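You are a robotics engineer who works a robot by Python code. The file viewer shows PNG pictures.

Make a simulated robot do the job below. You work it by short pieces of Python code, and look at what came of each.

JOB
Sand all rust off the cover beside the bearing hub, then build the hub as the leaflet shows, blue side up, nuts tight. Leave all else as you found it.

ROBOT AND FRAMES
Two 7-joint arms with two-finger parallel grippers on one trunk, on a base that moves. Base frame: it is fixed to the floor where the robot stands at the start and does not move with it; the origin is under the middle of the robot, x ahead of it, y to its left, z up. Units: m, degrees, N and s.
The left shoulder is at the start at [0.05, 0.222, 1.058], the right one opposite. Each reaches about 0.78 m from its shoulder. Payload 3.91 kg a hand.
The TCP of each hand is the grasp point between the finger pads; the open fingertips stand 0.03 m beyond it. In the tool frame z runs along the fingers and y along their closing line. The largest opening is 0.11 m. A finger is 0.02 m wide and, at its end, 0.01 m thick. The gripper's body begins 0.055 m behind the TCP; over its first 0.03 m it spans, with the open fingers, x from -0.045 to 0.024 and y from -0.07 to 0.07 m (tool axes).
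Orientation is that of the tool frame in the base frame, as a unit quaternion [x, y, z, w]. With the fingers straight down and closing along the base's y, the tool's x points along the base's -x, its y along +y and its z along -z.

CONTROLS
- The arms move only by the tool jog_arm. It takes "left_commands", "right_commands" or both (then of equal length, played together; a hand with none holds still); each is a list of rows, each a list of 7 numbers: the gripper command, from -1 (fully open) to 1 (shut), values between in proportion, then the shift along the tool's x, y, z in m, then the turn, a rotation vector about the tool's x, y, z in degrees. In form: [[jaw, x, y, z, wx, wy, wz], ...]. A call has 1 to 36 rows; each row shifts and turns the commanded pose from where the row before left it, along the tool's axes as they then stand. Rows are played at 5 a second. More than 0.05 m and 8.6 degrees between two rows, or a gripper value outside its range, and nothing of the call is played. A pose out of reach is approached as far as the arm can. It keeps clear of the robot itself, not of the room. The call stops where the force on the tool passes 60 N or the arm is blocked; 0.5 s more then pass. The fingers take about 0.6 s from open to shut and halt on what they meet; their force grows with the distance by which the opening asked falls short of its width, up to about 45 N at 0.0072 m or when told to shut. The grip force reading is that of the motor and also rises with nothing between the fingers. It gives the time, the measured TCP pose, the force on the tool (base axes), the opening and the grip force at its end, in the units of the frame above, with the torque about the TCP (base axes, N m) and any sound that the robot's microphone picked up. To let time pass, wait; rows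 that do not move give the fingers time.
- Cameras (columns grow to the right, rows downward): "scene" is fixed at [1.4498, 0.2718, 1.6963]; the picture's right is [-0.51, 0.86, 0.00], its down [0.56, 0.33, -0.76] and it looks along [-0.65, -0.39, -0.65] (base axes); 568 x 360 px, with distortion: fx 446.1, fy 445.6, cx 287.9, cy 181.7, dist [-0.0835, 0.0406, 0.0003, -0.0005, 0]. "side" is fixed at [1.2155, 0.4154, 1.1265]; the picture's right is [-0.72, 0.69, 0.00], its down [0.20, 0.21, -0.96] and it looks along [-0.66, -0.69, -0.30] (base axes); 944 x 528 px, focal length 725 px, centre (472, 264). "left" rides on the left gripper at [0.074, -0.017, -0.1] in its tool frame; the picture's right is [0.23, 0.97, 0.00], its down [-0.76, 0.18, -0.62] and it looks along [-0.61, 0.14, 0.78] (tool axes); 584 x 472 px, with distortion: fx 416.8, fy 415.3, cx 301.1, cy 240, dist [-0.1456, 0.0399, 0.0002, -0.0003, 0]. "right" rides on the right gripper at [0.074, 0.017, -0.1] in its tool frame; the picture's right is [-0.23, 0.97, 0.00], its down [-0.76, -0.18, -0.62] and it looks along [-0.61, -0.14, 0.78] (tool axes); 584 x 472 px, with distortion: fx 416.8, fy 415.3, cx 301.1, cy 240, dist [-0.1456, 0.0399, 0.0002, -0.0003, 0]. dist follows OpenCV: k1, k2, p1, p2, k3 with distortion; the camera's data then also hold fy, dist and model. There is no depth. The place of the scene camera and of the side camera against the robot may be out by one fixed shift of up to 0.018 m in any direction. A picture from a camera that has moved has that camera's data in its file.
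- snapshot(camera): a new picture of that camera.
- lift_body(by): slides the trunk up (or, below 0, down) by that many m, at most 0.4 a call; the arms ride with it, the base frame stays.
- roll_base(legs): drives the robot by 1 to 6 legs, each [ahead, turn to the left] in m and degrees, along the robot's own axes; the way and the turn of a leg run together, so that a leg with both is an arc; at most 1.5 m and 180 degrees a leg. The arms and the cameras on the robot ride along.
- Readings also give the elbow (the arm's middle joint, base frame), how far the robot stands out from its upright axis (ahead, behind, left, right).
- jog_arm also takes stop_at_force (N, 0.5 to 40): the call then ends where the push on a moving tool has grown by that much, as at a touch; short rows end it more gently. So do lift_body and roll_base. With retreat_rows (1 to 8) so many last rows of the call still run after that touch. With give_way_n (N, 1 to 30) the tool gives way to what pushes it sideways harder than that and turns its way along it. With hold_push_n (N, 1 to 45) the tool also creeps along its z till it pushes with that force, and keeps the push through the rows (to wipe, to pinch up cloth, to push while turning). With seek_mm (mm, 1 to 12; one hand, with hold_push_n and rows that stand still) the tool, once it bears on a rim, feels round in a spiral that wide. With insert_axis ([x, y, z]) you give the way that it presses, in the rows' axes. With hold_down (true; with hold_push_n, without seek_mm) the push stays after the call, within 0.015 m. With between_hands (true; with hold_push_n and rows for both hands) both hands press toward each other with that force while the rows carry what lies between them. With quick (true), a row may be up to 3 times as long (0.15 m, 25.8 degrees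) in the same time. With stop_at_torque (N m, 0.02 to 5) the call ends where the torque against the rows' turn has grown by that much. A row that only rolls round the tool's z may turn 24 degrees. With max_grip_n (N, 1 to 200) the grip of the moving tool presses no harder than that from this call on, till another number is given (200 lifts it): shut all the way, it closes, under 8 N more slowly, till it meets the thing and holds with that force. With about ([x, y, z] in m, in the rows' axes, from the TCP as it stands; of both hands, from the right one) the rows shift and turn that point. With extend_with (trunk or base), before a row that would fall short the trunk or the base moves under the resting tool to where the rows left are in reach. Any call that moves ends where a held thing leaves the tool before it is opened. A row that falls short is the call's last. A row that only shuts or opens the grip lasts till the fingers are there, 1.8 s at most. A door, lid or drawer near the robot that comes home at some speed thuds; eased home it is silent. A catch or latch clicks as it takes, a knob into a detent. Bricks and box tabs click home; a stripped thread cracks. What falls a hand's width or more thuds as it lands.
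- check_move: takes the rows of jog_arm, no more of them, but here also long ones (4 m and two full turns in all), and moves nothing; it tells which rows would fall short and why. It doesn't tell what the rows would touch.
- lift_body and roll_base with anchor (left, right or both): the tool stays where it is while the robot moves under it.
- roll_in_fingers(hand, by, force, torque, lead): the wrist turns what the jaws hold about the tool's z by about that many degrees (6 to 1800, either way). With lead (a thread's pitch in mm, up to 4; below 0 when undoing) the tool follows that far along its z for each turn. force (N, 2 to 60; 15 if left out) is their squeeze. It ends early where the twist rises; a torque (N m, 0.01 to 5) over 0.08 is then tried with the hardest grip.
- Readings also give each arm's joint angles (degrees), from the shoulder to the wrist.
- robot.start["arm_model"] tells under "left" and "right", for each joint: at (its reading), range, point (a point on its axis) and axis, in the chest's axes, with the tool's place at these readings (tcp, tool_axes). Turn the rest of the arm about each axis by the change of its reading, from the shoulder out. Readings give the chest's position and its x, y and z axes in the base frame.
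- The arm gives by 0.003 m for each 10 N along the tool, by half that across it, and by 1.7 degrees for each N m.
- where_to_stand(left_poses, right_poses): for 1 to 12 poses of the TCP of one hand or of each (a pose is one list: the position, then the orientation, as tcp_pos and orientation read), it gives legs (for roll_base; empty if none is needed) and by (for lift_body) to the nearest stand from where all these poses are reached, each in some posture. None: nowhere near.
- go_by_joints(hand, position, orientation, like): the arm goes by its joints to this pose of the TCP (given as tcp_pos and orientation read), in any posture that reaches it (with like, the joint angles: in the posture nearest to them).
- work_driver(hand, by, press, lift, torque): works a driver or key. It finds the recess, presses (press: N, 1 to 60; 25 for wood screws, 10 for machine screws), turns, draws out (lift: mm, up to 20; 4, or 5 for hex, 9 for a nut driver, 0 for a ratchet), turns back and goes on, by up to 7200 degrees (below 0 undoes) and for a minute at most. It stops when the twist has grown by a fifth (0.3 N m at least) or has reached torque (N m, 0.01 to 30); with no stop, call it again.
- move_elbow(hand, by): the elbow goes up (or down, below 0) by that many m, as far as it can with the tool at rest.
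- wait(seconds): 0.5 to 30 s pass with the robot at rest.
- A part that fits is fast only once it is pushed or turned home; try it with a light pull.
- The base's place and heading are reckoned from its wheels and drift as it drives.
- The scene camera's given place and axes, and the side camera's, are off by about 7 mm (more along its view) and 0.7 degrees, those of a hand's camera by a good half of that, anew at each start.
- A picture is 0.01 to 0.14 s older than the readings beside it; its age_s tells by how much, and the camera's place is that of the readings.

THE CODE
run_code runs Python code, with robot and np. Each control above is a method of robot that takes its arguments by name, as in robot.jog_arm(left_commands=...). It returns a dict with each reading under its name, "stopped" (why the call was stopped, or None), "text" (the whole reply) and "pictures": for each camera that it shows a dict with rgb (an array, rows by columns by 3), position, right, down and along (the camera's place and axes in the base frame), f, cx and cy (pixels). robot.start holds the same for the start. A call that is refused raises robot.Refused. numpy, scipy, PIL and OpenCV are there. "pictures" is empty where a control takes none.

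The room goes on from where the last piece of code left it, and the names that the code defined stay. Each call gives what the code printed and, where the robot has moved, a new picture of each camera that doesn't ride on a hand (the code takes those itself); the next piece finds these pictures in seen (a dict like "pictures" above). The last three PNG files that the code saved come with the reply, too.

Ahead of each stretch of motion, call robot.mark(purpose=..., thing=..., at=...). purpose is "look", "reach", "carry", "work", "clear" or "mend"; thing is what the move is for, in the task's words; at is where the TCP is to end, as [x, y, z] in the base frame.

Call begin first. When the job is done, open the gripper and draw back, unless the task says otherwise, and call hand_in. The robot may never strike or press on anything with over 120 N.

Request:
begin()

```text
The code runs in /workdir/runs/start0.
time: 0.0
left_tcp_pos: [0.4009, -0.0432, 0.9543]
left_orientation: [-0.001, 1.0, 0.0, 0.0]
left_contact_force: [-0.7, 0.5, 0.1]
left_ft_torque: [0.02, 0.02, -0.04]
left_gripper_width: 0.1101
left_grasp_force: 0.1
left_joint angles: [98.2, 6.6, -83.4, 88.1, -82.1, 97.7, -97.4]
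left_elbow: [0.3449, 0.2336, 1.1008]
right_tcp_pos: [0.2789, -0.374, 1.0185]
right_orientation: [0.0, 1.0, 0.0, 0.0]
right_contact_force: [0.0, -1.1, 0.8]
right_ft_torque: [-0.03, -0.01, 0.0]
right_gripper_width: 0.1102
right_grasp_force: 0.0
right_joint angles: [21.5, 127.3, -10.0, 123.7, 127.0, -83.1, 20.8]
right_elbow: [0.0041, -0.4607, 1.23]
trunk travel left (down, up): [-0.3, 0.182]
robot x, y, heading: [0.0012, -0.0007, 0.1]
stands out: [0.446, 0.293, 0.293, 0.533]
chest position: [0.0001, -0.0014, 1.0578]
chest axes: [[1.0, 0.0, 0.0], [0.0, 1.0, 0.0], [0.0, 0.0, 1.0]]
at 0 s; pictures: scene, side
```

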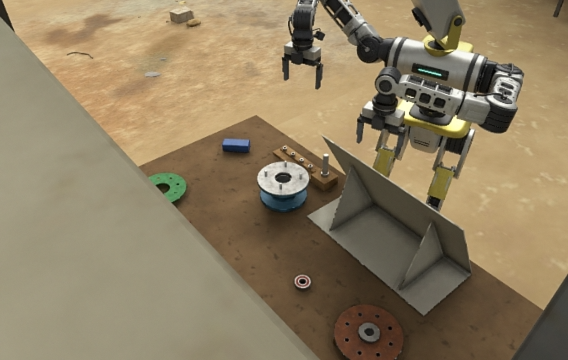

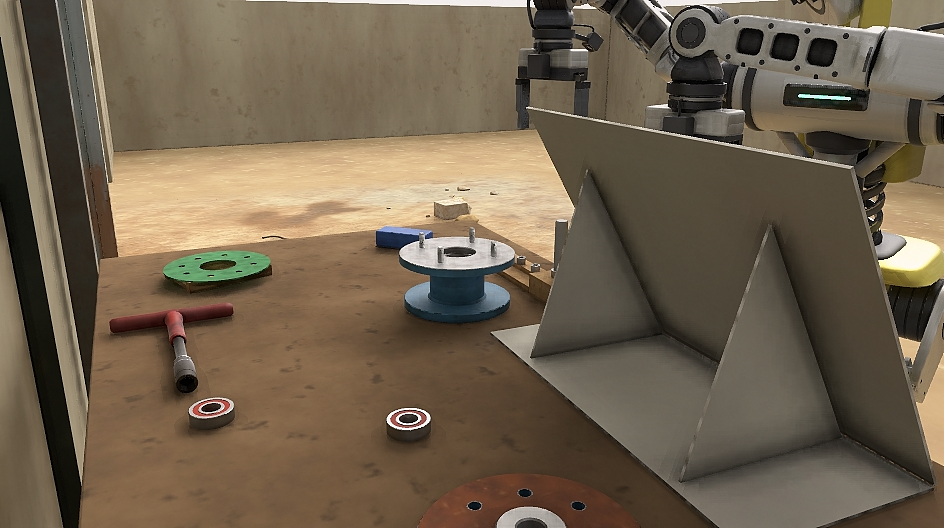

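```python
import numpy as np, cv2, json
from PIL import Image
print(robot.start.keys())
print({k:v for k,v in robot.start.items() if k not in ('pictures','text')})
def save(p,name,s=1):
    im=p['rgb'] if isinstance(p,dict) else p
    im=np.asarray(im).astype(np.uint8)
    if s!=1: im=cv2.resize(im,None,fx=s,fy=s,interpolation=cv2.INTER_CUBIC)
    Image.fromarray(im).save(name)
L=robot.snapshot(camera='left'); R=robot.snapshot(camera='right')
print(L.keys()); 
L=L['pictures']['left']; R=R['pictures']['right']
print({k:v for k,v in L.items() if k!='rgb'})
print({k:v for k,v in robot.start['pictures']['scene'].items() if k!='rgb'})
print({k:v for k,v in robot.start['pictures']['side'].items() if k!='rgb'})
save(L,'l.png',2);save(R,'r.png',2); save(robot.start['pictures']['scene'],'sc.png',3)
```

```text
dict_keys(['stopped', 'text', 'time', 'left_tcp_pos', 'left_orientation', 'left_contact_force', 'left_ft_torque', 'left_gripper_width', 'left_grasp_force', 'left_joint angles', 'left_elbow', 'right_tcp_pos', 'right_orientation', 'right_contact_force', 'right_ft_torque', 'right_gripper_width', 'right_grasp_force', 'right_joint angles', 'right_elbow', 'trunk travel left (down, up)', 'robot x, y, heading', 'stands out', 'chest position', 'chest axes', 'pictures', 'arm_model'])
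{'stopped': None, 'time': 0.0, 'left_tcp_pos': [0.4009, -0.0432, 0.9543], 'left_orientation': [-0.001, 1.0, 0.0, 0.0], 'left_contact_force': [-0.7, 0.5, 0.1], 'left_ft_torque': [0.02, 0.02, -0.04], 'left_gripper_width': 0.1101, 'left_grasp_force': 0.1, 'left_joint angles': [98.2, 6.6, -83.4, 88.1, -82.1, 97.7, -97.4], 'left_elbow': [0.3449, 0.2336, 1.1008], 'right_tcp_pos': [0.2789, -0.374, 1.0185], 'right_orientation': [0.0, 1.0, 0.0, 0.0], 'right_contact_force': [0.0, -1.1, 0.8], 'right_ft_torque': [-0.03, -0.01, 0.0], 'right_gripper_width': 0.1102, 'right_grasp_force': 0.0, 'right_joint angles': [21.5, 127.3, -10.0, 123.7, 127.0, -83.1, 20.8], 'right_elbow': [0.0041, -0.4607, 1.23], 'trunk travel left (down, up)': [-0.3, 0.182], 'robot x, y, heading': [0.0012, -0.0007, 0.1], 'stands out': [0.446, 0.293, 0.293, 0.533], 'chest position': [0.0001, -0.0014, 1.0578], 'chest axes': [[1.0, 0.0, 0.0], [0.0, 1.0, 0.0], [0.0, 0.0, 1.0]], 'arm_model': {'left': {'at': [98.17, 6.6, -83.42, 88.14, -82.06, 97.72, -97.44], 'range': [[-66.0, 170.0], [-23.0, 147.0], [-147.0, 147.0], [2.0, 144.0], [-164.0, 164.0], [-115.0, 115.0], [-172.0, 172.0]], 'point': [[0.05, 0.1578, 0.0], [0.05, 0.2222, 0.0], [0.1378, 0.2325, 0.0126], [0.3446, 0.2367, 0.0446], [0.376, 0.1491, 0.0597], [0.4012, -0.0434, 0.086], [0.4012, -0.0434, 0.031]], 'axis': [[0.0, -1.0, 0.0], [-0.142, 0.0, 0.9899], [-0.9833, -0.1149, -0.1411], [0.1541, -0.1139, -0.9815], [-0.1285, 0.9826, -0.1342], [0.9916, 0.1297, -0.0001], [0.0001, 0.0, 1.0]], 'slides': [False, False, False, False, False, False, False], 'tcp': [0.4012, -0.0433, -0.104], 'tool_axes': [[-1.0, -0.0001, 0.0001], [-0.0001, 1.0, 0.0], [-0.0001, 0.0, -1.0]]}, 'right': {'at': [21.45, 127.32, -10.03, 123.66, 127.03, -83.09, 20.82], 'range': [[-66.0, 170.0], [-23.0,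 147.0], [-147.0, 147.0], [2.0, 144.0], [-164.0, 164.0], [-115.0, 115.0], [-172.0, 172.0]], 'point': [[0.05, -0.1578, 0.0], [0.05, -0.2222, 0.0], [0.0302, -0.2932, 0.0504], [0.0034, -0.461, 0.1725], [0.0959, -0.4429, 0.1734], [0.2776, -0.3738, 0.1498], [0.2776, -0.3738, 0.0948]], 'axis': [[0.0, -1.0, 0.0], [-0.9307, 0.0, -0.3657], [-0.2217, -0.7953, 0.5643], [-0.1243, 0.597, 0.7926], [0.9279, 0.353, -0.1203], [0.3555, -0.9347, -0.0001], [-0.0001, 0.0001, -1.0]], 'slides': [False, False, False, False, False, False, False], 'tcp': [0.2776, -0.3738, -0.0402], 'tool_axes': [[-1.0, 0.0, 0.0001], [0.0, 1.0, 0.0001], [-0.0001, 0.0001, -1.0]]}}}
dict_keys(['stopped', 'text', 'taken', 'pictures'])
{'position': array([ 0.3278, -0.0611,  1.0537]), 'right': array([-2.268e-01,  9.740e-01, -5.000e-04]), 'down': array([0.762 , 0.1777, 0.6228]), 'along': array([ 0.6066,  0.1408, -0.7824]), 'f': 416.8, 'cx': 301.1, 'cy': 240.0, 'fy': 415.3, 'dist': array([-0.1456,  0.0399,  0.0002, -0.0003,  0.    ]), 'model': 'radial', 'age_s': 0.018}
{'position': array([1.4498, 0.2718, 1.6963]), 'right': array([-0.511 ,  0.8596,  0.    ]), 'down': array([ 0.5586,  0.332 , -0.7601]), 'along': array([-0.6534, -0.3884, -0.6498]), 'f': 446.1, 'cx': 287.9, 'cy': 181.7, 'fy': 445.6, 'dist': array([-0.0835,  0.0406,  0.0003, -0.0005,  0.    ]), 'model': 'radial', 'age_s': 0.022}
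{'position': array([1.2155, 0.4154, 1.1265]), 'right': array([-0.7222,  0.6917,  0.    ]), 'down': array([ 0.2048,  0.2139, -0.9551]), 'along': array([-0.6606, -0.6898, -0.2962]), 'f': 725.3, 'cx': 472.0, 'cy': 264.0, 'age_s': 0.016}
at 0 s; pictures: l.png, r.png, sc.png
```

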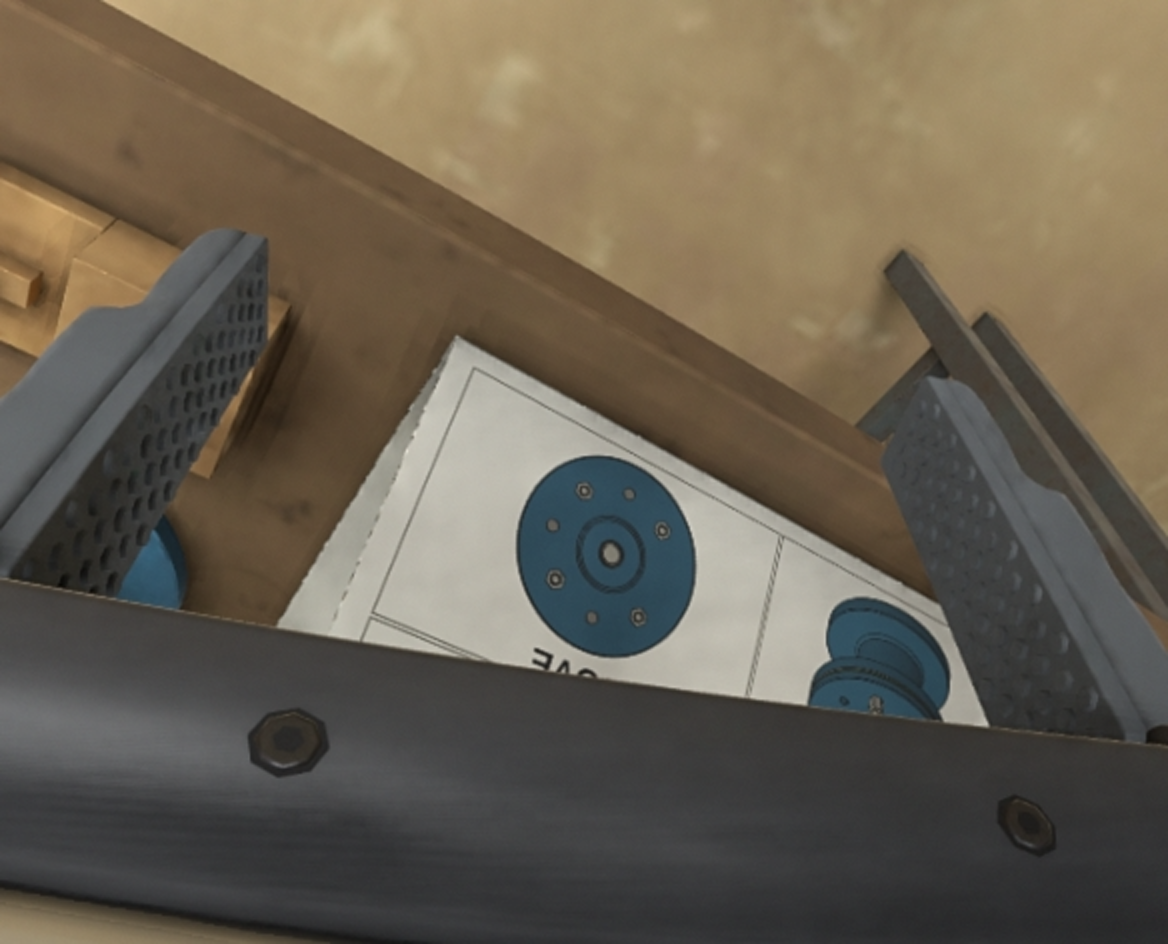

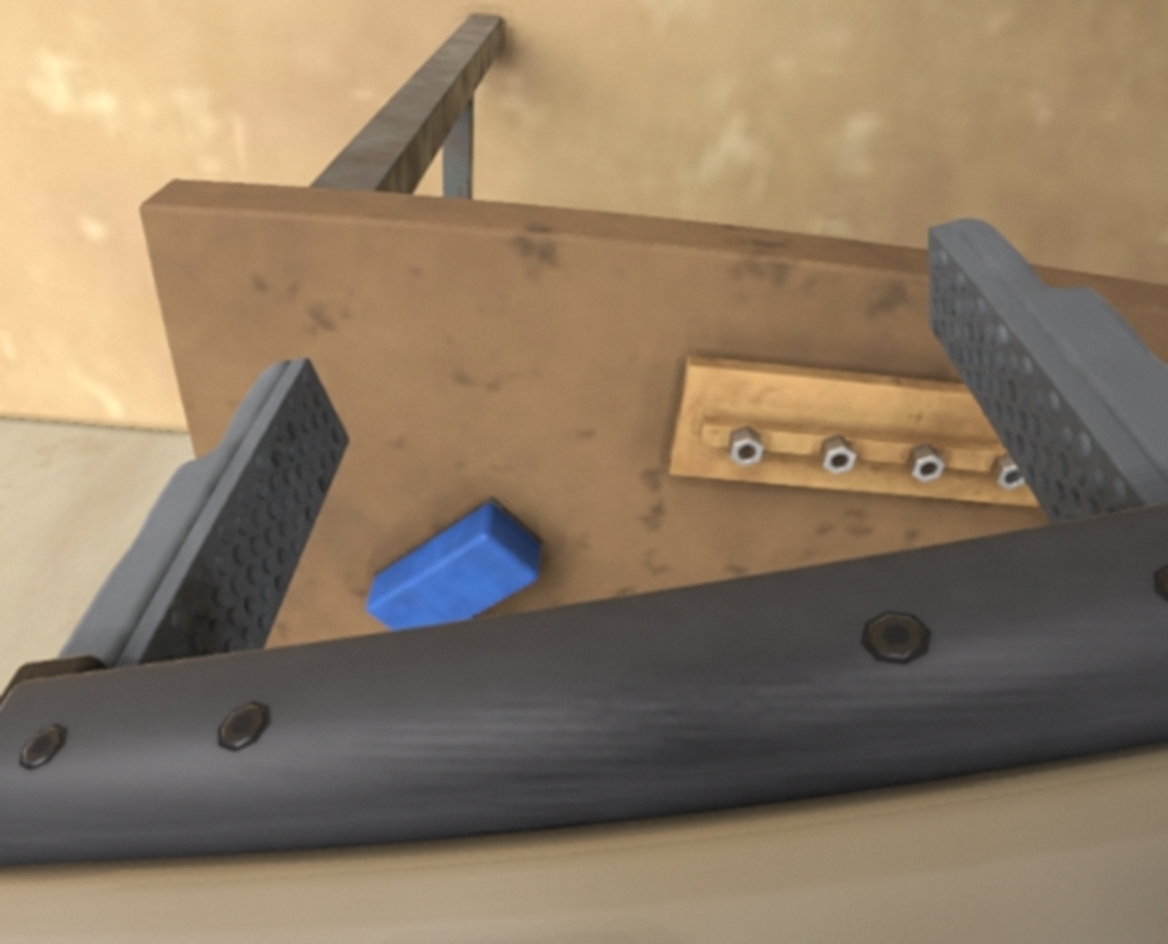

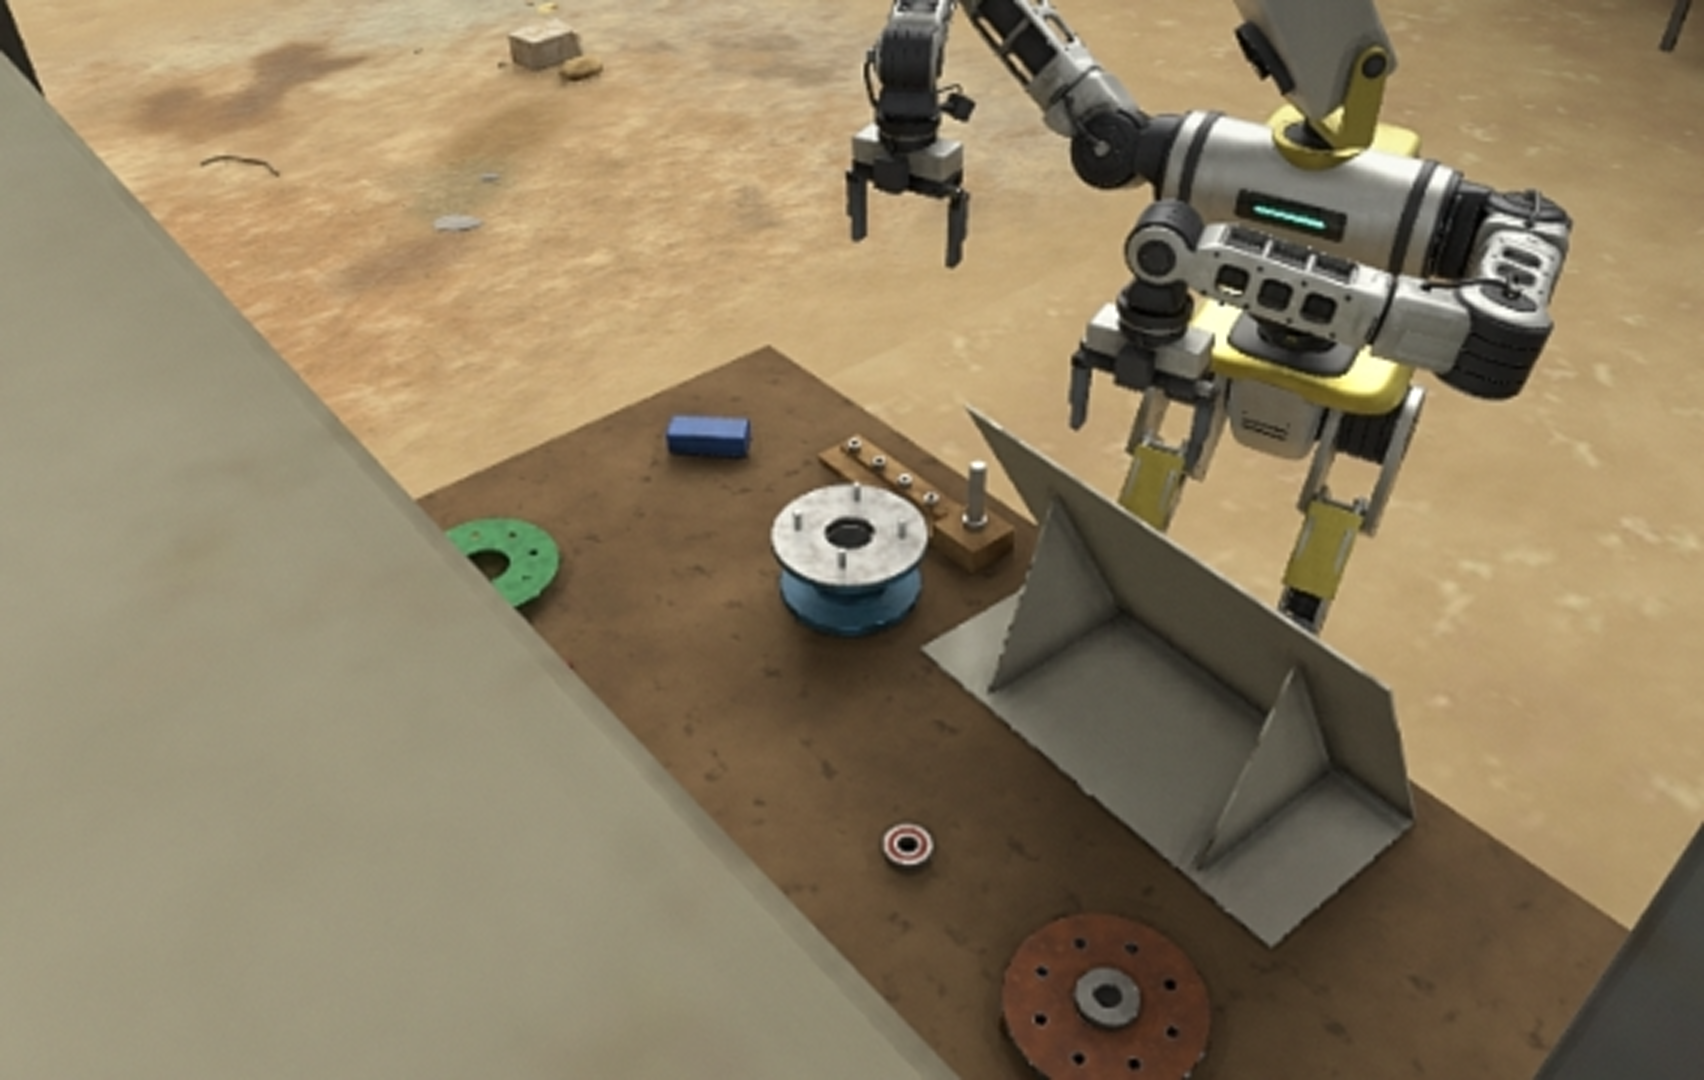

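```python
from scipy.spatial.transform import Rotation as Rot
def K(p): return np.array([[p['f'],0,p['cx']],[0,p.get('fy',p['f']),p['cy']],[0,0,1.]])
def D(p): return np.array(p.get('dist',np.zeros(5)),float)
def RM(p):
    M=np.array([p['right'],p['down'],p['along']],float).T
    u,s,vt=np.linalg.svd(M); return u@vt
def ray(p,uv):
    n=cv2.undistortPointsIter(np.array([[uv]],float),K(p),D(p),None,None,(cv2.TERM_CRITERIA_COUNT,50,1e-9))[0,0]
    d=RM(p)@np.array([n[0],n[1],1]); return d/np.linalg.norm(d)
def onz(p,uv,z):
    d=ray(p,uv); o=np.array(p['position']); return o+d*(z-o[2])/d[2]
def proj(p,X):
    X=np.atleast_2d(np.array(X,float)); c=(X-np.array(p['position']))@RM(p)
    return cv2.projectPoints(c,np.zeros(3),np.zeros(3),K(p),D(p))[0][:,0]
def tri(*obs):
    A=np.zeros((3,3));b=np.zeros(3)
    for p,uv in obs:
        d=ray(p,uv);M=np.eye(3)-np.outer(d,d);A+=M;b+=M@np.array(p['position'])
    X=np.linalg.solve(A,b)
    return X.round(4),[ (proj(p,X)[0]-uv).round(1) for p,uv in obs]
def crop(p,name,x0,y0,x1,y1,s=4,grid=True):
    im=np.asarray(p['rgb'] if isinstance(p,dict) else p).astype(np.uint8)[y0:y1,x0:x1]
    im=cv2.resize(im,None,fx=s,fy=s,interpolation=cv2.INTER_CUBIC).copy()
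    if grid:
        st=10 if (x1-x0)<130 else (20 if (x1-x0)<330 else 50)
        for x in range((x0//st+1)*st,x1,st):
            X=int((x-x0+.5)*s); cv2.line(im,(X,0),(X,8),(255,255,0),1); cv2.putText(im,str(x),(X-12,20),0,.38,(255,255,0),1)
        for y in range((y0//st+1)*st,y1,st):
            Y=int((y-y0+.5)*s); cv2.line(im,(0,Y),(8,Y),(255,255,0),1); cv2.putText(im,str(y),(10,Y+4),0,.38,(255,255,0),1)
    Image.fromarray(im).save(name)
SC=robot.start['pictures']['scene']; SD=robot.start['pictures']['side']
L0=L;R0=R
crop(SD,'a.png',360,190,600,340,5)
crop(SD,'b.png',90,230,330,450,5)
crop(SC,'c.png',200,110,360,230,8)
```

```text
at 0 s; pictures: a.png, b.png, c.png
```

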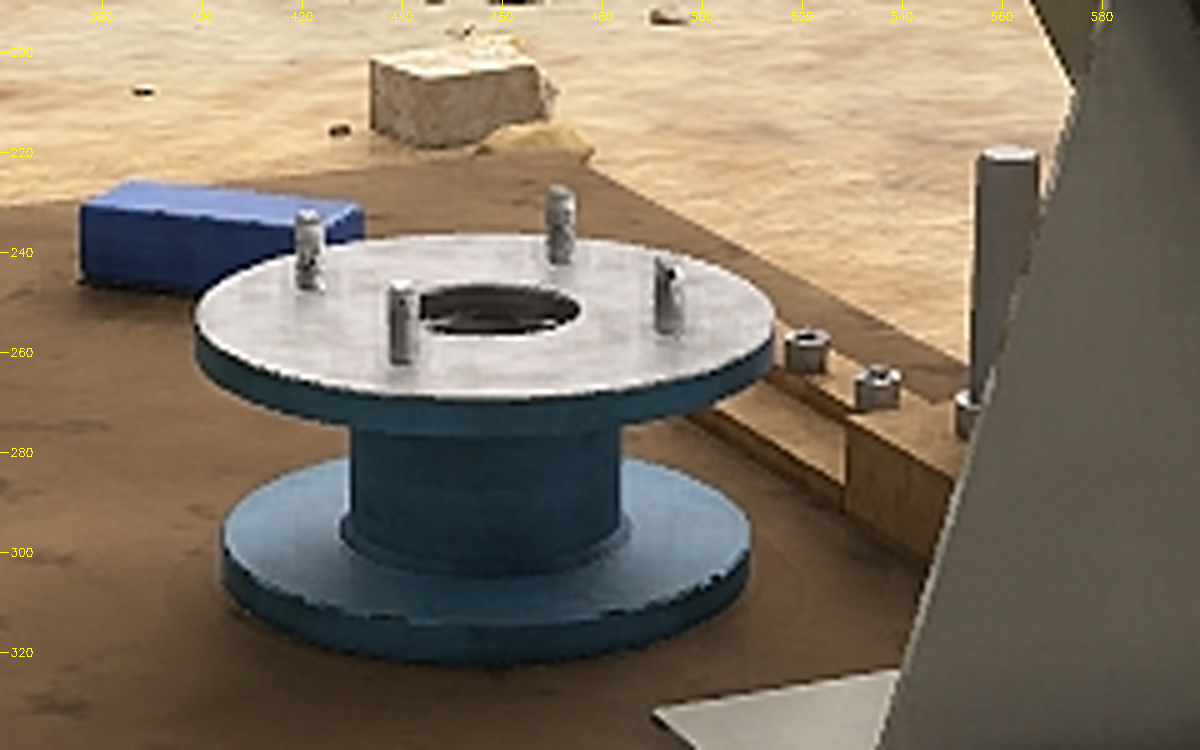

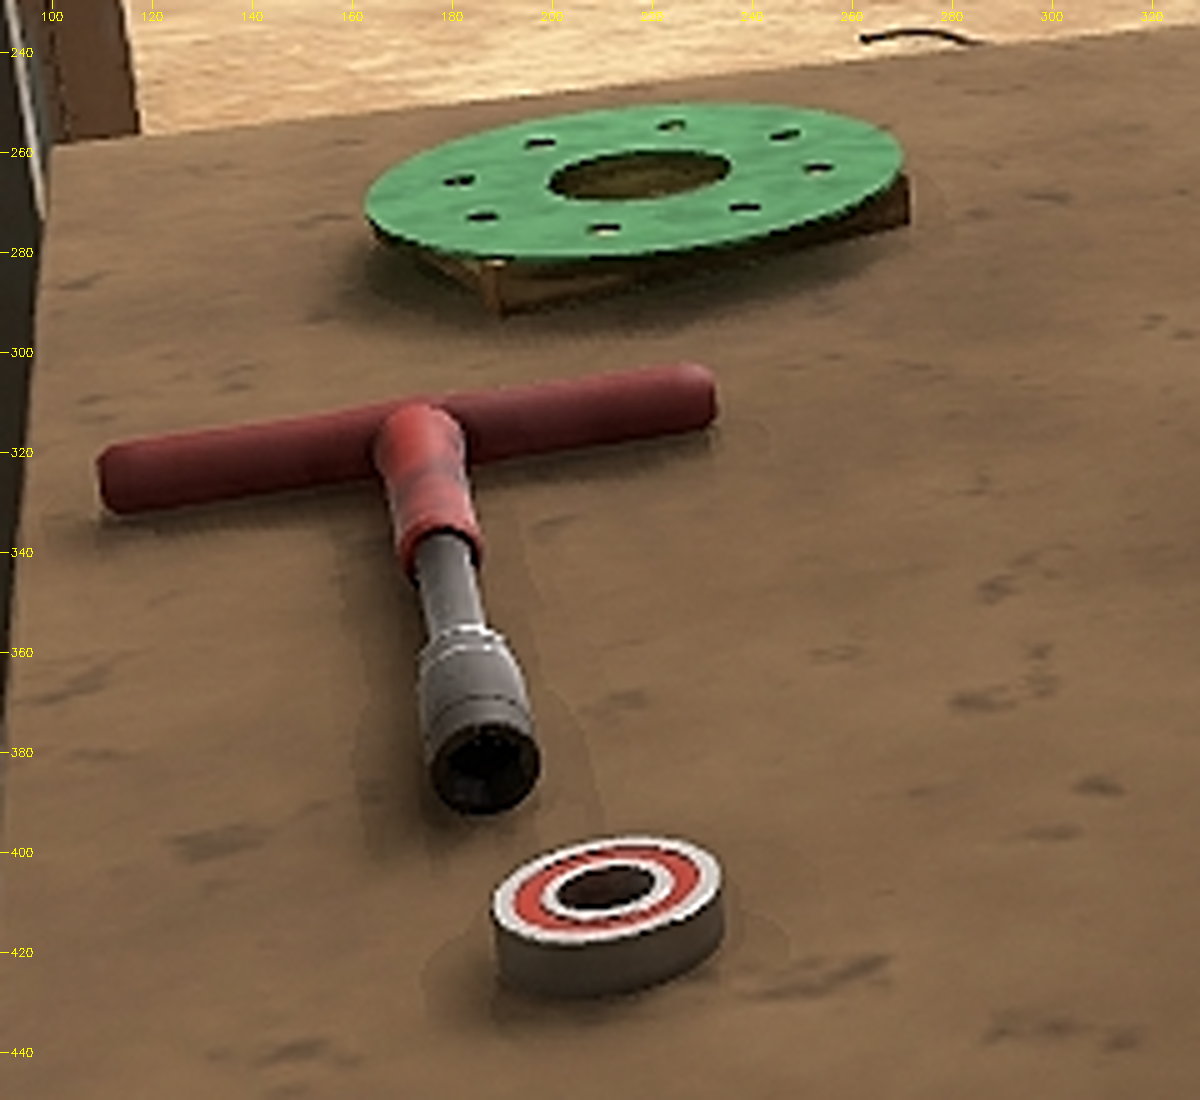

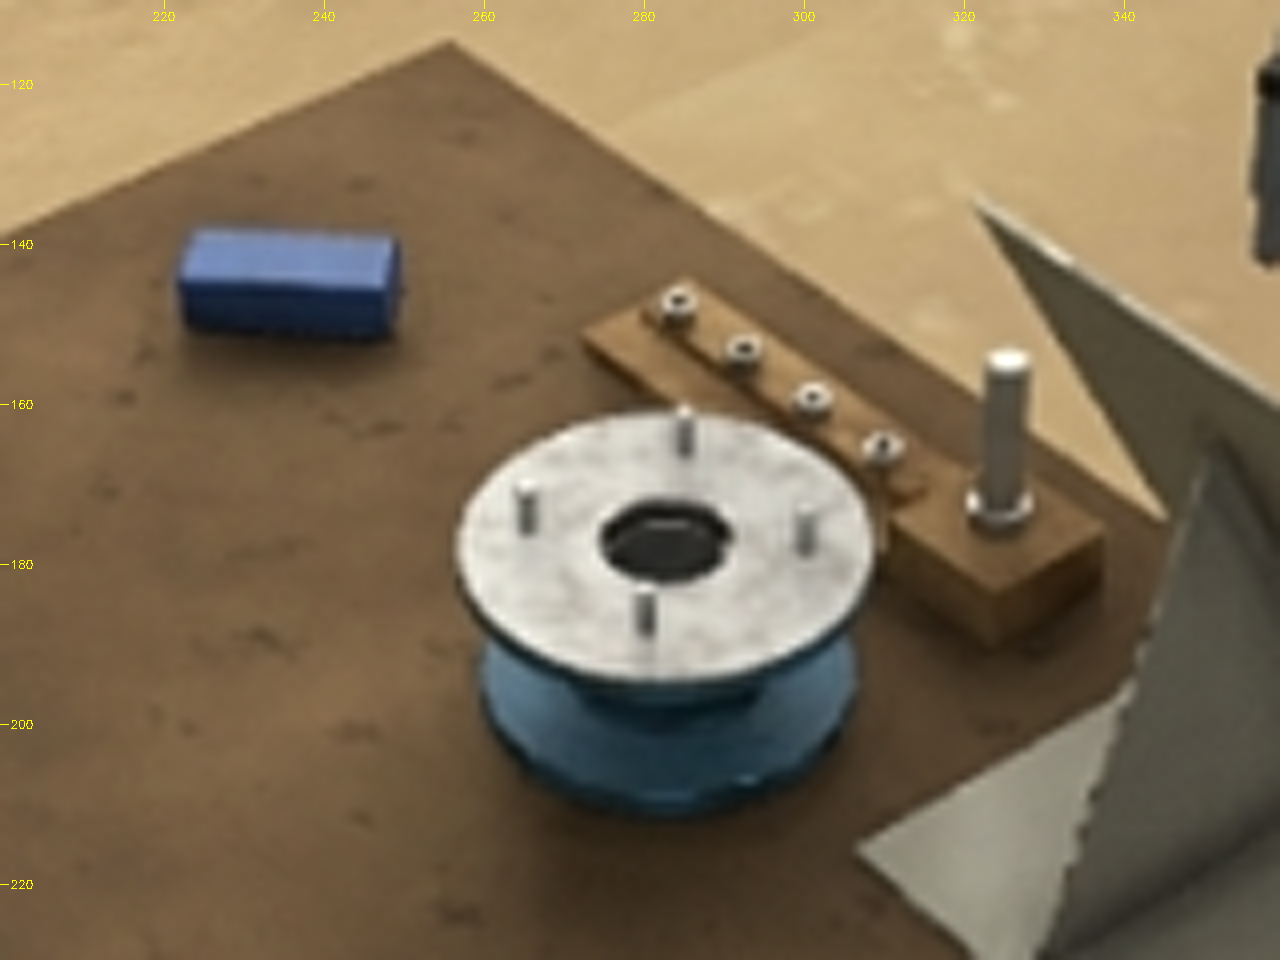

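```python
pts={
'hub bore':((282.8,177.2),(459,251.3)),
'studA top':((265.3,170.2),(421.3,232.3)),
'studB top':((285,160.8),(471.6,227.5)),
'studC top':((300.3,172.8),(493.2,241.8)),
'studD top':((280.3,183),(440,246.7)),
'shaft top':((325.4,154.5),(561.5,220.5)),
'stand base corner':((306.5,215.8),(490,332.5)),
'stand top corner':((321.5,134.5),(527,107)),
'stand top corner2':((463,229.5),(853,167)),
'stand bot corner2':((471,274),(934,484)),
'stand base corner2':((424,315.5),(720,545)),
'table corner':((255.7,114.5),(474,222)),
'bearing1':((302.3,281.3),(408.5,417.5)),
'cover center':((368.7,331),(531,524)),
'gasket':((162,188),(217.5,264.5)),
'nut2':((292.5,153),(521,256.5)),
'nut3':((301,159),(521,256.5)),
'nut4':((309.8,165),(535,264)),
}
for k,(a,b) in pts.items(): print(k,tri((SC,a),(SD,b)))
crop(SC,'a.png',310,280,430,360,10)
crop(SD,'b.png',370,390,670,528,4)
```

```text
hub bore (array([ 0.6026, -0.249 ,  0.8635]), [array([ 0., -0.]), array([-0.,  0.])])
studA top (array([ 0.6249, -0.2957,  0.8848]), [array([-0.4,  0.3]), array([ 0.9, -0.5])])
studB top (array([ 0.5576, -0.2701,  0.8843]), [array([-0.5,  0.3]), array([ 1.1, -0.6])])
studC top (array([ 0.5814, -0.205 ,  0.882 ]), [array([-0.6,  0.4]), array([ 1.5, -0.8])])
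studD top (array([ 0.6503, -0.2296,  0.8838]), [array([-0.4,  0.3]), array([ 1.1, -0.6])])
shaft top (array([ 0.4864, -0.1733,  0.899 ]), [array([-0.5,  0.3]), array([ 1.2, -0.5])])
stand base corner (array([ 0.647 , -0.1452,  0.7947]), [array([-0.5,  0.3]), array([ 1.2, -0.7])])
stand top corner (array([ 0.6049, -0.1327,  1.0552]), [array([-0.4,  0.2]), array([ 0.9, -0.4])])
stand top corner2 (array([0.7521, 0.2621, 1.0537]), [array([-0.4,  0.1]), array([ 1.6, -0.4])])
stand bot corner2 (array([0.622 , 0.3143, 0.7994]), [array([-1. ,  0.1]), array([ 3.7, -0.3])])
stand base corner2 (array([0.8167, 0.2452, 0.8144]), [array([-3.5,  1.8]), array([13. , -5.2])])
table corner (array([ 0.2535, -0.5832,  0.7831]), [array([-0.,  0.]), array([ 0.1, -0. ])])
bearing1 (array([ 0.8586, -0.0388,  0.8055]), [array([-0.,  0.]), array([ 0.1, -0. ])])
cover center (array([0.9188, 0.1593, 0.8329]), [array([ 0.1, -0.1]), array([-0.4,  0.2])])
gasket (array([ 0.7851, -0.5652,  0.8151]), [array([-0.5,  0.6]), array([ 1.4, -0.8])])
nut2 (array([ 0.4032, -0.3273,  0.7962]), [array([ 1.3, -0.8]), array([-2.9,  1.3])])
nut3 (array([ 0.4542, -0.2729,  0.8215]), [array([-0.5,  0.3]), array([ 1.1, -0.5])])
nut4 (array([ 0.4672, -0.2338,  0.8215]), [array([-0.5,  0.3]), array([ 1.2, -0.6])])
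at 0 s; pictures: a.png, b.png
```

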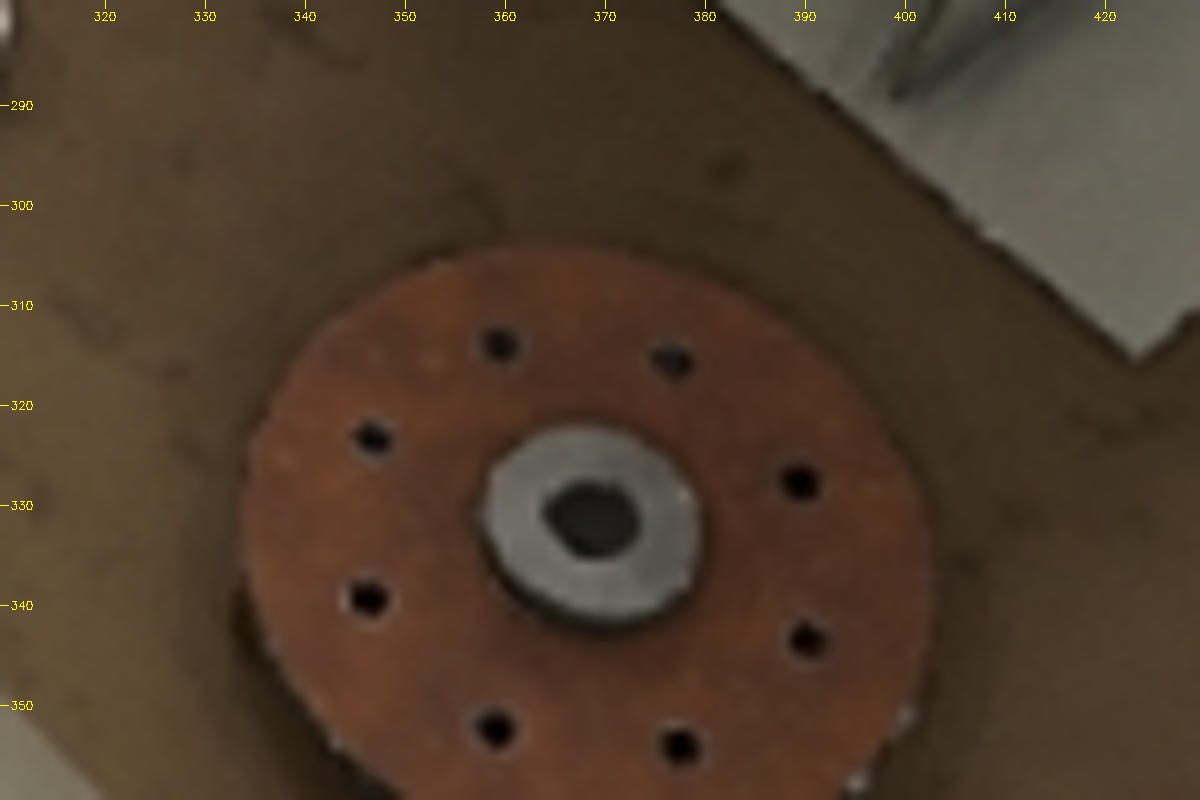

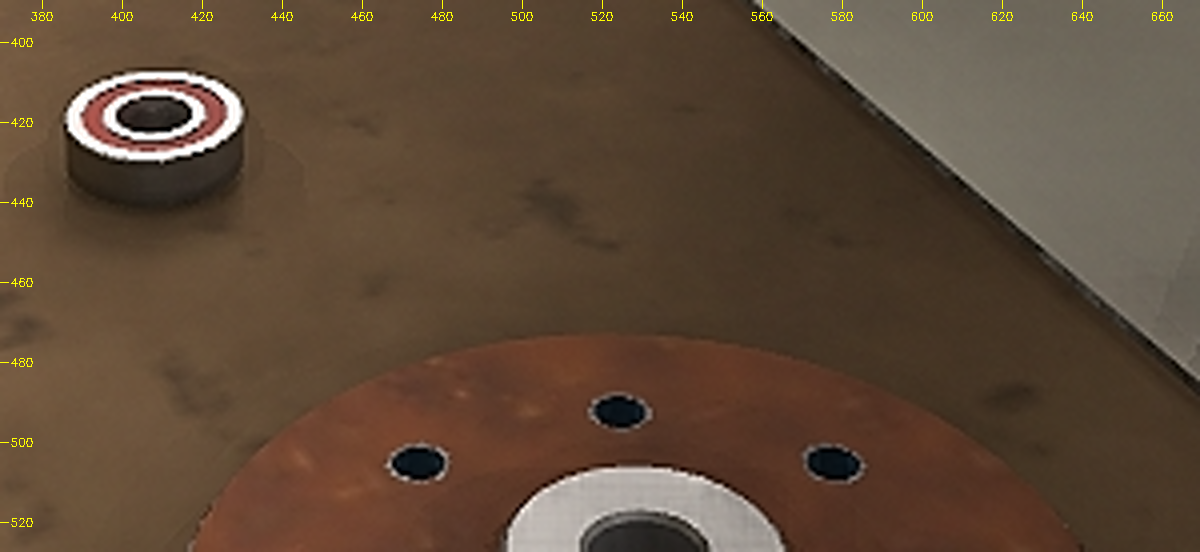

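```python
from scipy.spatial.transform import Slerp
from scipy.interpolate import CubicSpline, PchipInterpolator
ST=dict(robot.start)
JAW={'left':-1.,'right':-1.}
def upd(r,show=True):
    global ST
    for k,v in r.items():
        if k not in('pictures',): ST[k]=v
    if show: rep(r)
    return r
def rep(r=None,hands=('left','right')):
    r=r or ST
    print('t',r.get('time'),'stopped:',r.get('stopped'))
    for h in hands:
        if h+'_tcp_pos' in r:
            print(' ',h,r[h+'_tcp_pos'],r[h+'_orientation'],'F',r[h+'_contact_force'],'T',r[h+'_ft_torque'],'w',r[h+'_gripper_width'],'g',r[h+'_grasp_force'],'J',r[h+'_joint angles'],'elb',r[h+'_elbow'])
    known=set(robot.start.keys())
    ex={k:v for k,v in r.items() if k not in known}
    if ex: print('  extra',ex)
def pose(h): return np.array(ST[h+'_tcp_pos'],float),Rot.from_quat(ST[h+'_orientation'])
RD=Rot.from_quat([0,1,0,0])
def ori(yaw=0,pitch=0,roll=0):
    # fingers down, pitched forward by pitch, then yawed; roll about tool z
    return Rot.from_euler('z',yaw,degrees=True)*Rot.from_euler('y',-pitch,degrees=True)*RD*Rot.from_euler('z',roll,degrees=True)
CAM={'left':(np.array([0.074,-0.017,-0.1]),),'right':(np.array([0.074,0.017,-0.1]),)}
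CAMR={}
for h,p in(('left',L0),('right',R0)):
    P,Rr=pose(h); CAMR[h]=(Rr.inv().apply(np.array(p['position'])-P),Rr.inv().as_matrix()@RM(p)); print(h,CAMR[h])
def vcam(h,P,Rr):
    t,M=CAMR[h]; M=Rr.as_matrix()@M
    return dict(position=np.array(P)+Rr.apply(t),right=M[:,0],down=M[:,1],along=M[:,2],f=416.8,fy=415.3,cx=301.1,cy=240.,dist=L0['dist'])
def poses2rows(p0,R0_,poses,jaws):
    rows=[];p,Rr=p0,R0_
    for (q,Q),j in zip(poses,jaws):
        s=Rr.inv().apply(np.array(q)-p); w=(Rr.inv()*Q).as_rotvec(degrees=True)
        rows.append([float(j),*map(float,s),*map(float,w)]); p,Rr=np.array(q),Q
    return rows
def path(p0,R0_,wps,v=0.04,w=7.5,n=None,ease=True):
    # smooth path through waypoints [(p,R),...]; returns list of poses
    Ps=[np.array(p0,float)]+[np.array(a[0],float) for a in wps]; Rs=[R0_]+[a[1] for a in wps]
    seg=[max(np.linalg.norm(Ps[i+1]-Ps[i])/v,(Rs[i].inv()*Rs[i+1]).magnitude()*180/np.pi/w,1e-3) for i in range(len(Ps)-1)]
    T=np.r_[0,np.cumsum(seg)]
    f=PchipInterpolator(T,np.array(Ps)) if len(Ps)>2 else (lambda t:Ps[0]+(Ps[1]-Ps[0])*t/T[-1])
    sl=Slerp(T,Rot.concatenate(Rs))
    N=n or max(1,int(np.ceil(T[-1]))+(1 if ease and T[-1]>2 else 0))
    while True:
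        if ease and N>=4:
            wt=np.ones(N);wt[0]=wt[-1]=0.5
        else: wt=np.ones(N)
        ts=np.clip(np.cumsum(wt)/wt.sum()*T[-1],0,T[-1])
        out=[(np.array(f(t)),sl(t)) for t in ts]
        rr=np.array(poses2rows(Ps[0],Rs[0],out,[0]*N))
        if np.linalg.norm(rr[:,1:4],axis=1).max()<0.049 and np.linalg.norm(rr[:,4:],axis=1).max()<8.5: return out
        if n: raise Exception('too few rows')
        N+=1
def mk(h,wps,jaw=None,start=None,**kw):
    p0,R0_=start or pose(h); ps=path(p0,R0_,wps,**kw)
    j=JAW[h] if jaw is None else jaw
    return poses2rows(p0,R0_,ps,[j]*len(ps))
def jog(left=None,right=None,show=True,**kw):
    a={}
    if left is not None: a['left_commands']=left
    if right is not None: a['right_commands']=right
    r=robot.jog_arm(**a,**kw)
    if left is not None: JAW['left']=left[-1][0]
    if right is not None: JAW['right']=right[-1][0]
    upd(r,False)
    if show: rep(r,[h for h,x in(('left',left),('right',right)) if x is not None])
    return r
def chk(left=None,right=None):
    a={}
    if left is not None: a['left_commands']=left
    if right is not None: a['right_commands']=right
    r=robot.check_move(**a); print(r['text']); return r
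def snap(c): return robot.snapshot(camera=c)['pictures'][c]
def jw(width): return float(np.clip(1-2*width/0.11,-1,1))
leaf=np.array([[0.605,-0.133,1.055],[0.752,0.262,1.054],[0.622,0.314,0.80],[0.475,-0.081,0.80]])
print(proj(L0,leaf))
for P,o in(([0.37,0.13,1.12],ori(-25,42)),([0.36,0.12,1.13],ori(-22,42,-10)),([0.38,0.10,1.12],ori(-15,45,-12))):
    print(proj(vcam('left',P,o),leaf).round())
    chk(left=mk('left',[(P,o)]))
```

```text
left (array([ 0.07313565, -0.01775376, -0.0994    ]), array([[ 2.24804299e-01, -7.62318260e-01, -6.06905180e-01],
       [ 9.74403805e-01,  1.76194705e-01,  1.39616082e-01],
       [ 5.01589980e-04, -6.22757012e-01,  7.82415141e-01]]))
right (array([ 0.0749,  0.0175, -0.0992]), array([[-2.28183444e-01, -7.61824566e-01, -6.06263677e-01],
       [ 9.73618131e-01, -1.78688868e-01, -1.41908500e-01],
       [-2.23188642e-04, -6.22650479e-01,  7.82500052e-01]]))
[[ -8.98762926 703.03620808]
 [562.78591346 695.1039947 ]
 [570.11820356 359.26982584]
 [224.81985    168.71992668]]
[[ 133.  200.]
 [ 508.  263.]
 [ 595.   -6.]
 [ 164. -102.]]
every row is in reach
[[ 102.  163.]
 [ 453.  278.]
 [ 568.   50.]
 [ 191. -138.]]
every row is in reach
[[  65.  127.]
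 [ 428.  271.]
 [ 565.   53.]
 [ 191. -227.]]
every row is in reach
at 0 s; pictures: scene, side
```

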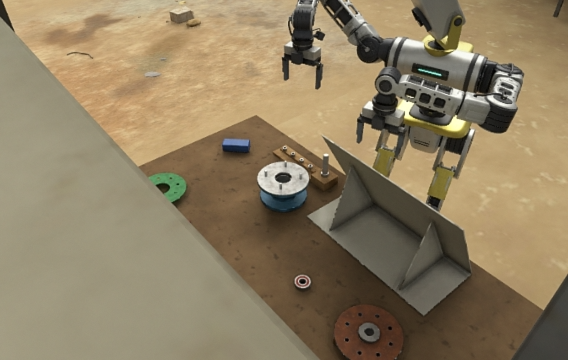

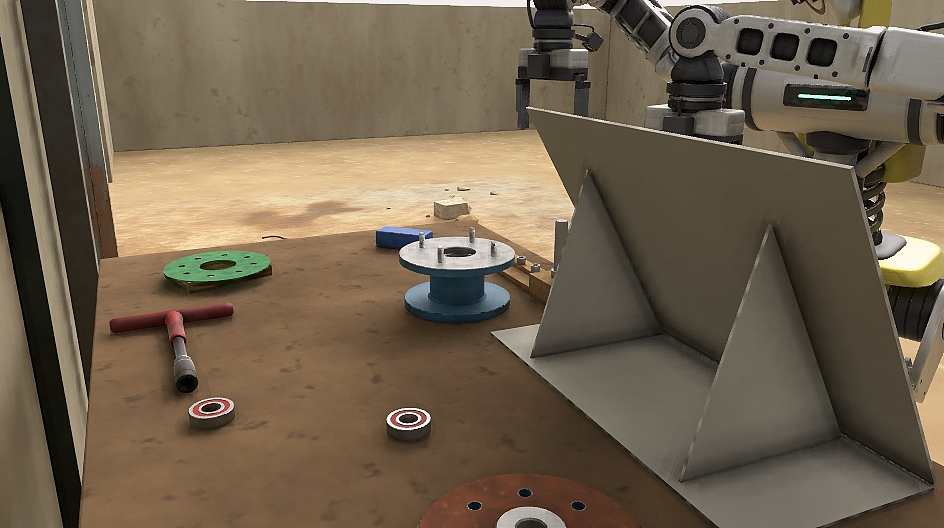

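```python
for P,o in(([0.35,0.16,1.08],ori(-22,30,-10)),([0.34,0.17,1.08],ori(-18,31,-10)),([0.33,0.16,1.07],ori(-15,33,-12)),([0.33,0.18,1.07],ori(-20,33,-12))):
    print(proj(vcam('left',P,o),leaf).round().tolist())
    chk(left=mk('left',[(P,o)]))
```

```text
[[33.0, 268.0], [400.0, 367.0], [486.0, 138.0], [120.0, -10.0]]
every row is in reach
[[6.0, 254.0], [367.0, 357.0], [459.0, 139.0], [101.0, -24.0]]
every row is in reach
[[-10.0, 241.0], [346.0, 355.0], [449.0, 148.0], [101.0, -41.0]]
every row is in reach
[[8.0, 250.0], [360.0, 358.0], [457.0, 144.0], [102.0, -22.0]]
every row is in reach
at 0 s; pictures: scene, side
```

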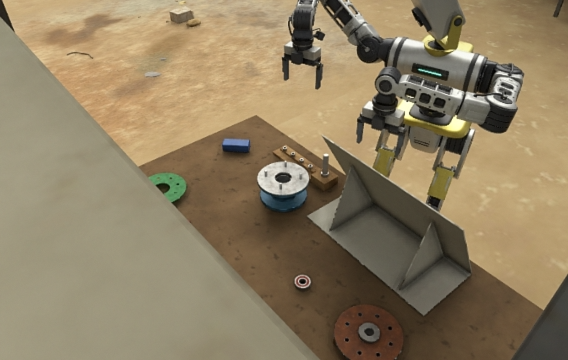

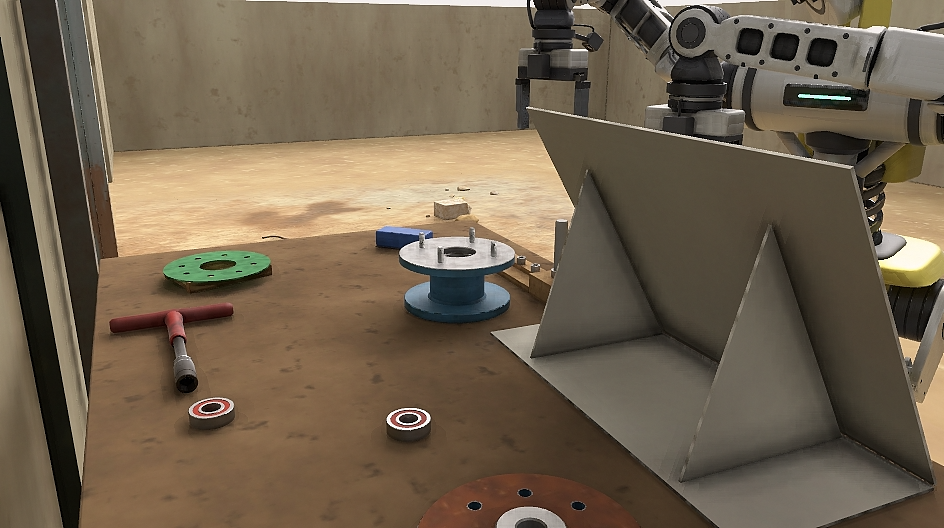

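```python
P,o=[0.38,0.13,1.10],ori(-27,37,-3)
print(proj(vcam('left',P,o),leaf).round().tolist())
robot.mark(purpose='look',thing='leaflet',at=P)
jog(left=mk('left',[(P,o)]))
L1=snap('left'); save(np.rot90(L1['rgb'],2),'a.png',3)
```

```text
[[118.0, 238.0], [504.0, 309.0], [586.0, 41.0], [162.0, -61.0]]
t 1.9 stopped: None
  left [0.3804, 0.1298, 1.0993] [0.199, 0.928, -0.08, 0.306] F [0.4, -0.7, 0.0] T [0.01, 0.0, 0.0] w 0.1101 g 0.0 J [106.8, 50.0, -63.3, 126.0, -86.6, 92.2, -125.4] elb [0.2427, 0.4393, 1.1271]
  extra {"left joints allow a turn about the tool's z of": [40.0, -300.0]}
at 2 s; pictures: scene, side, a.png
```

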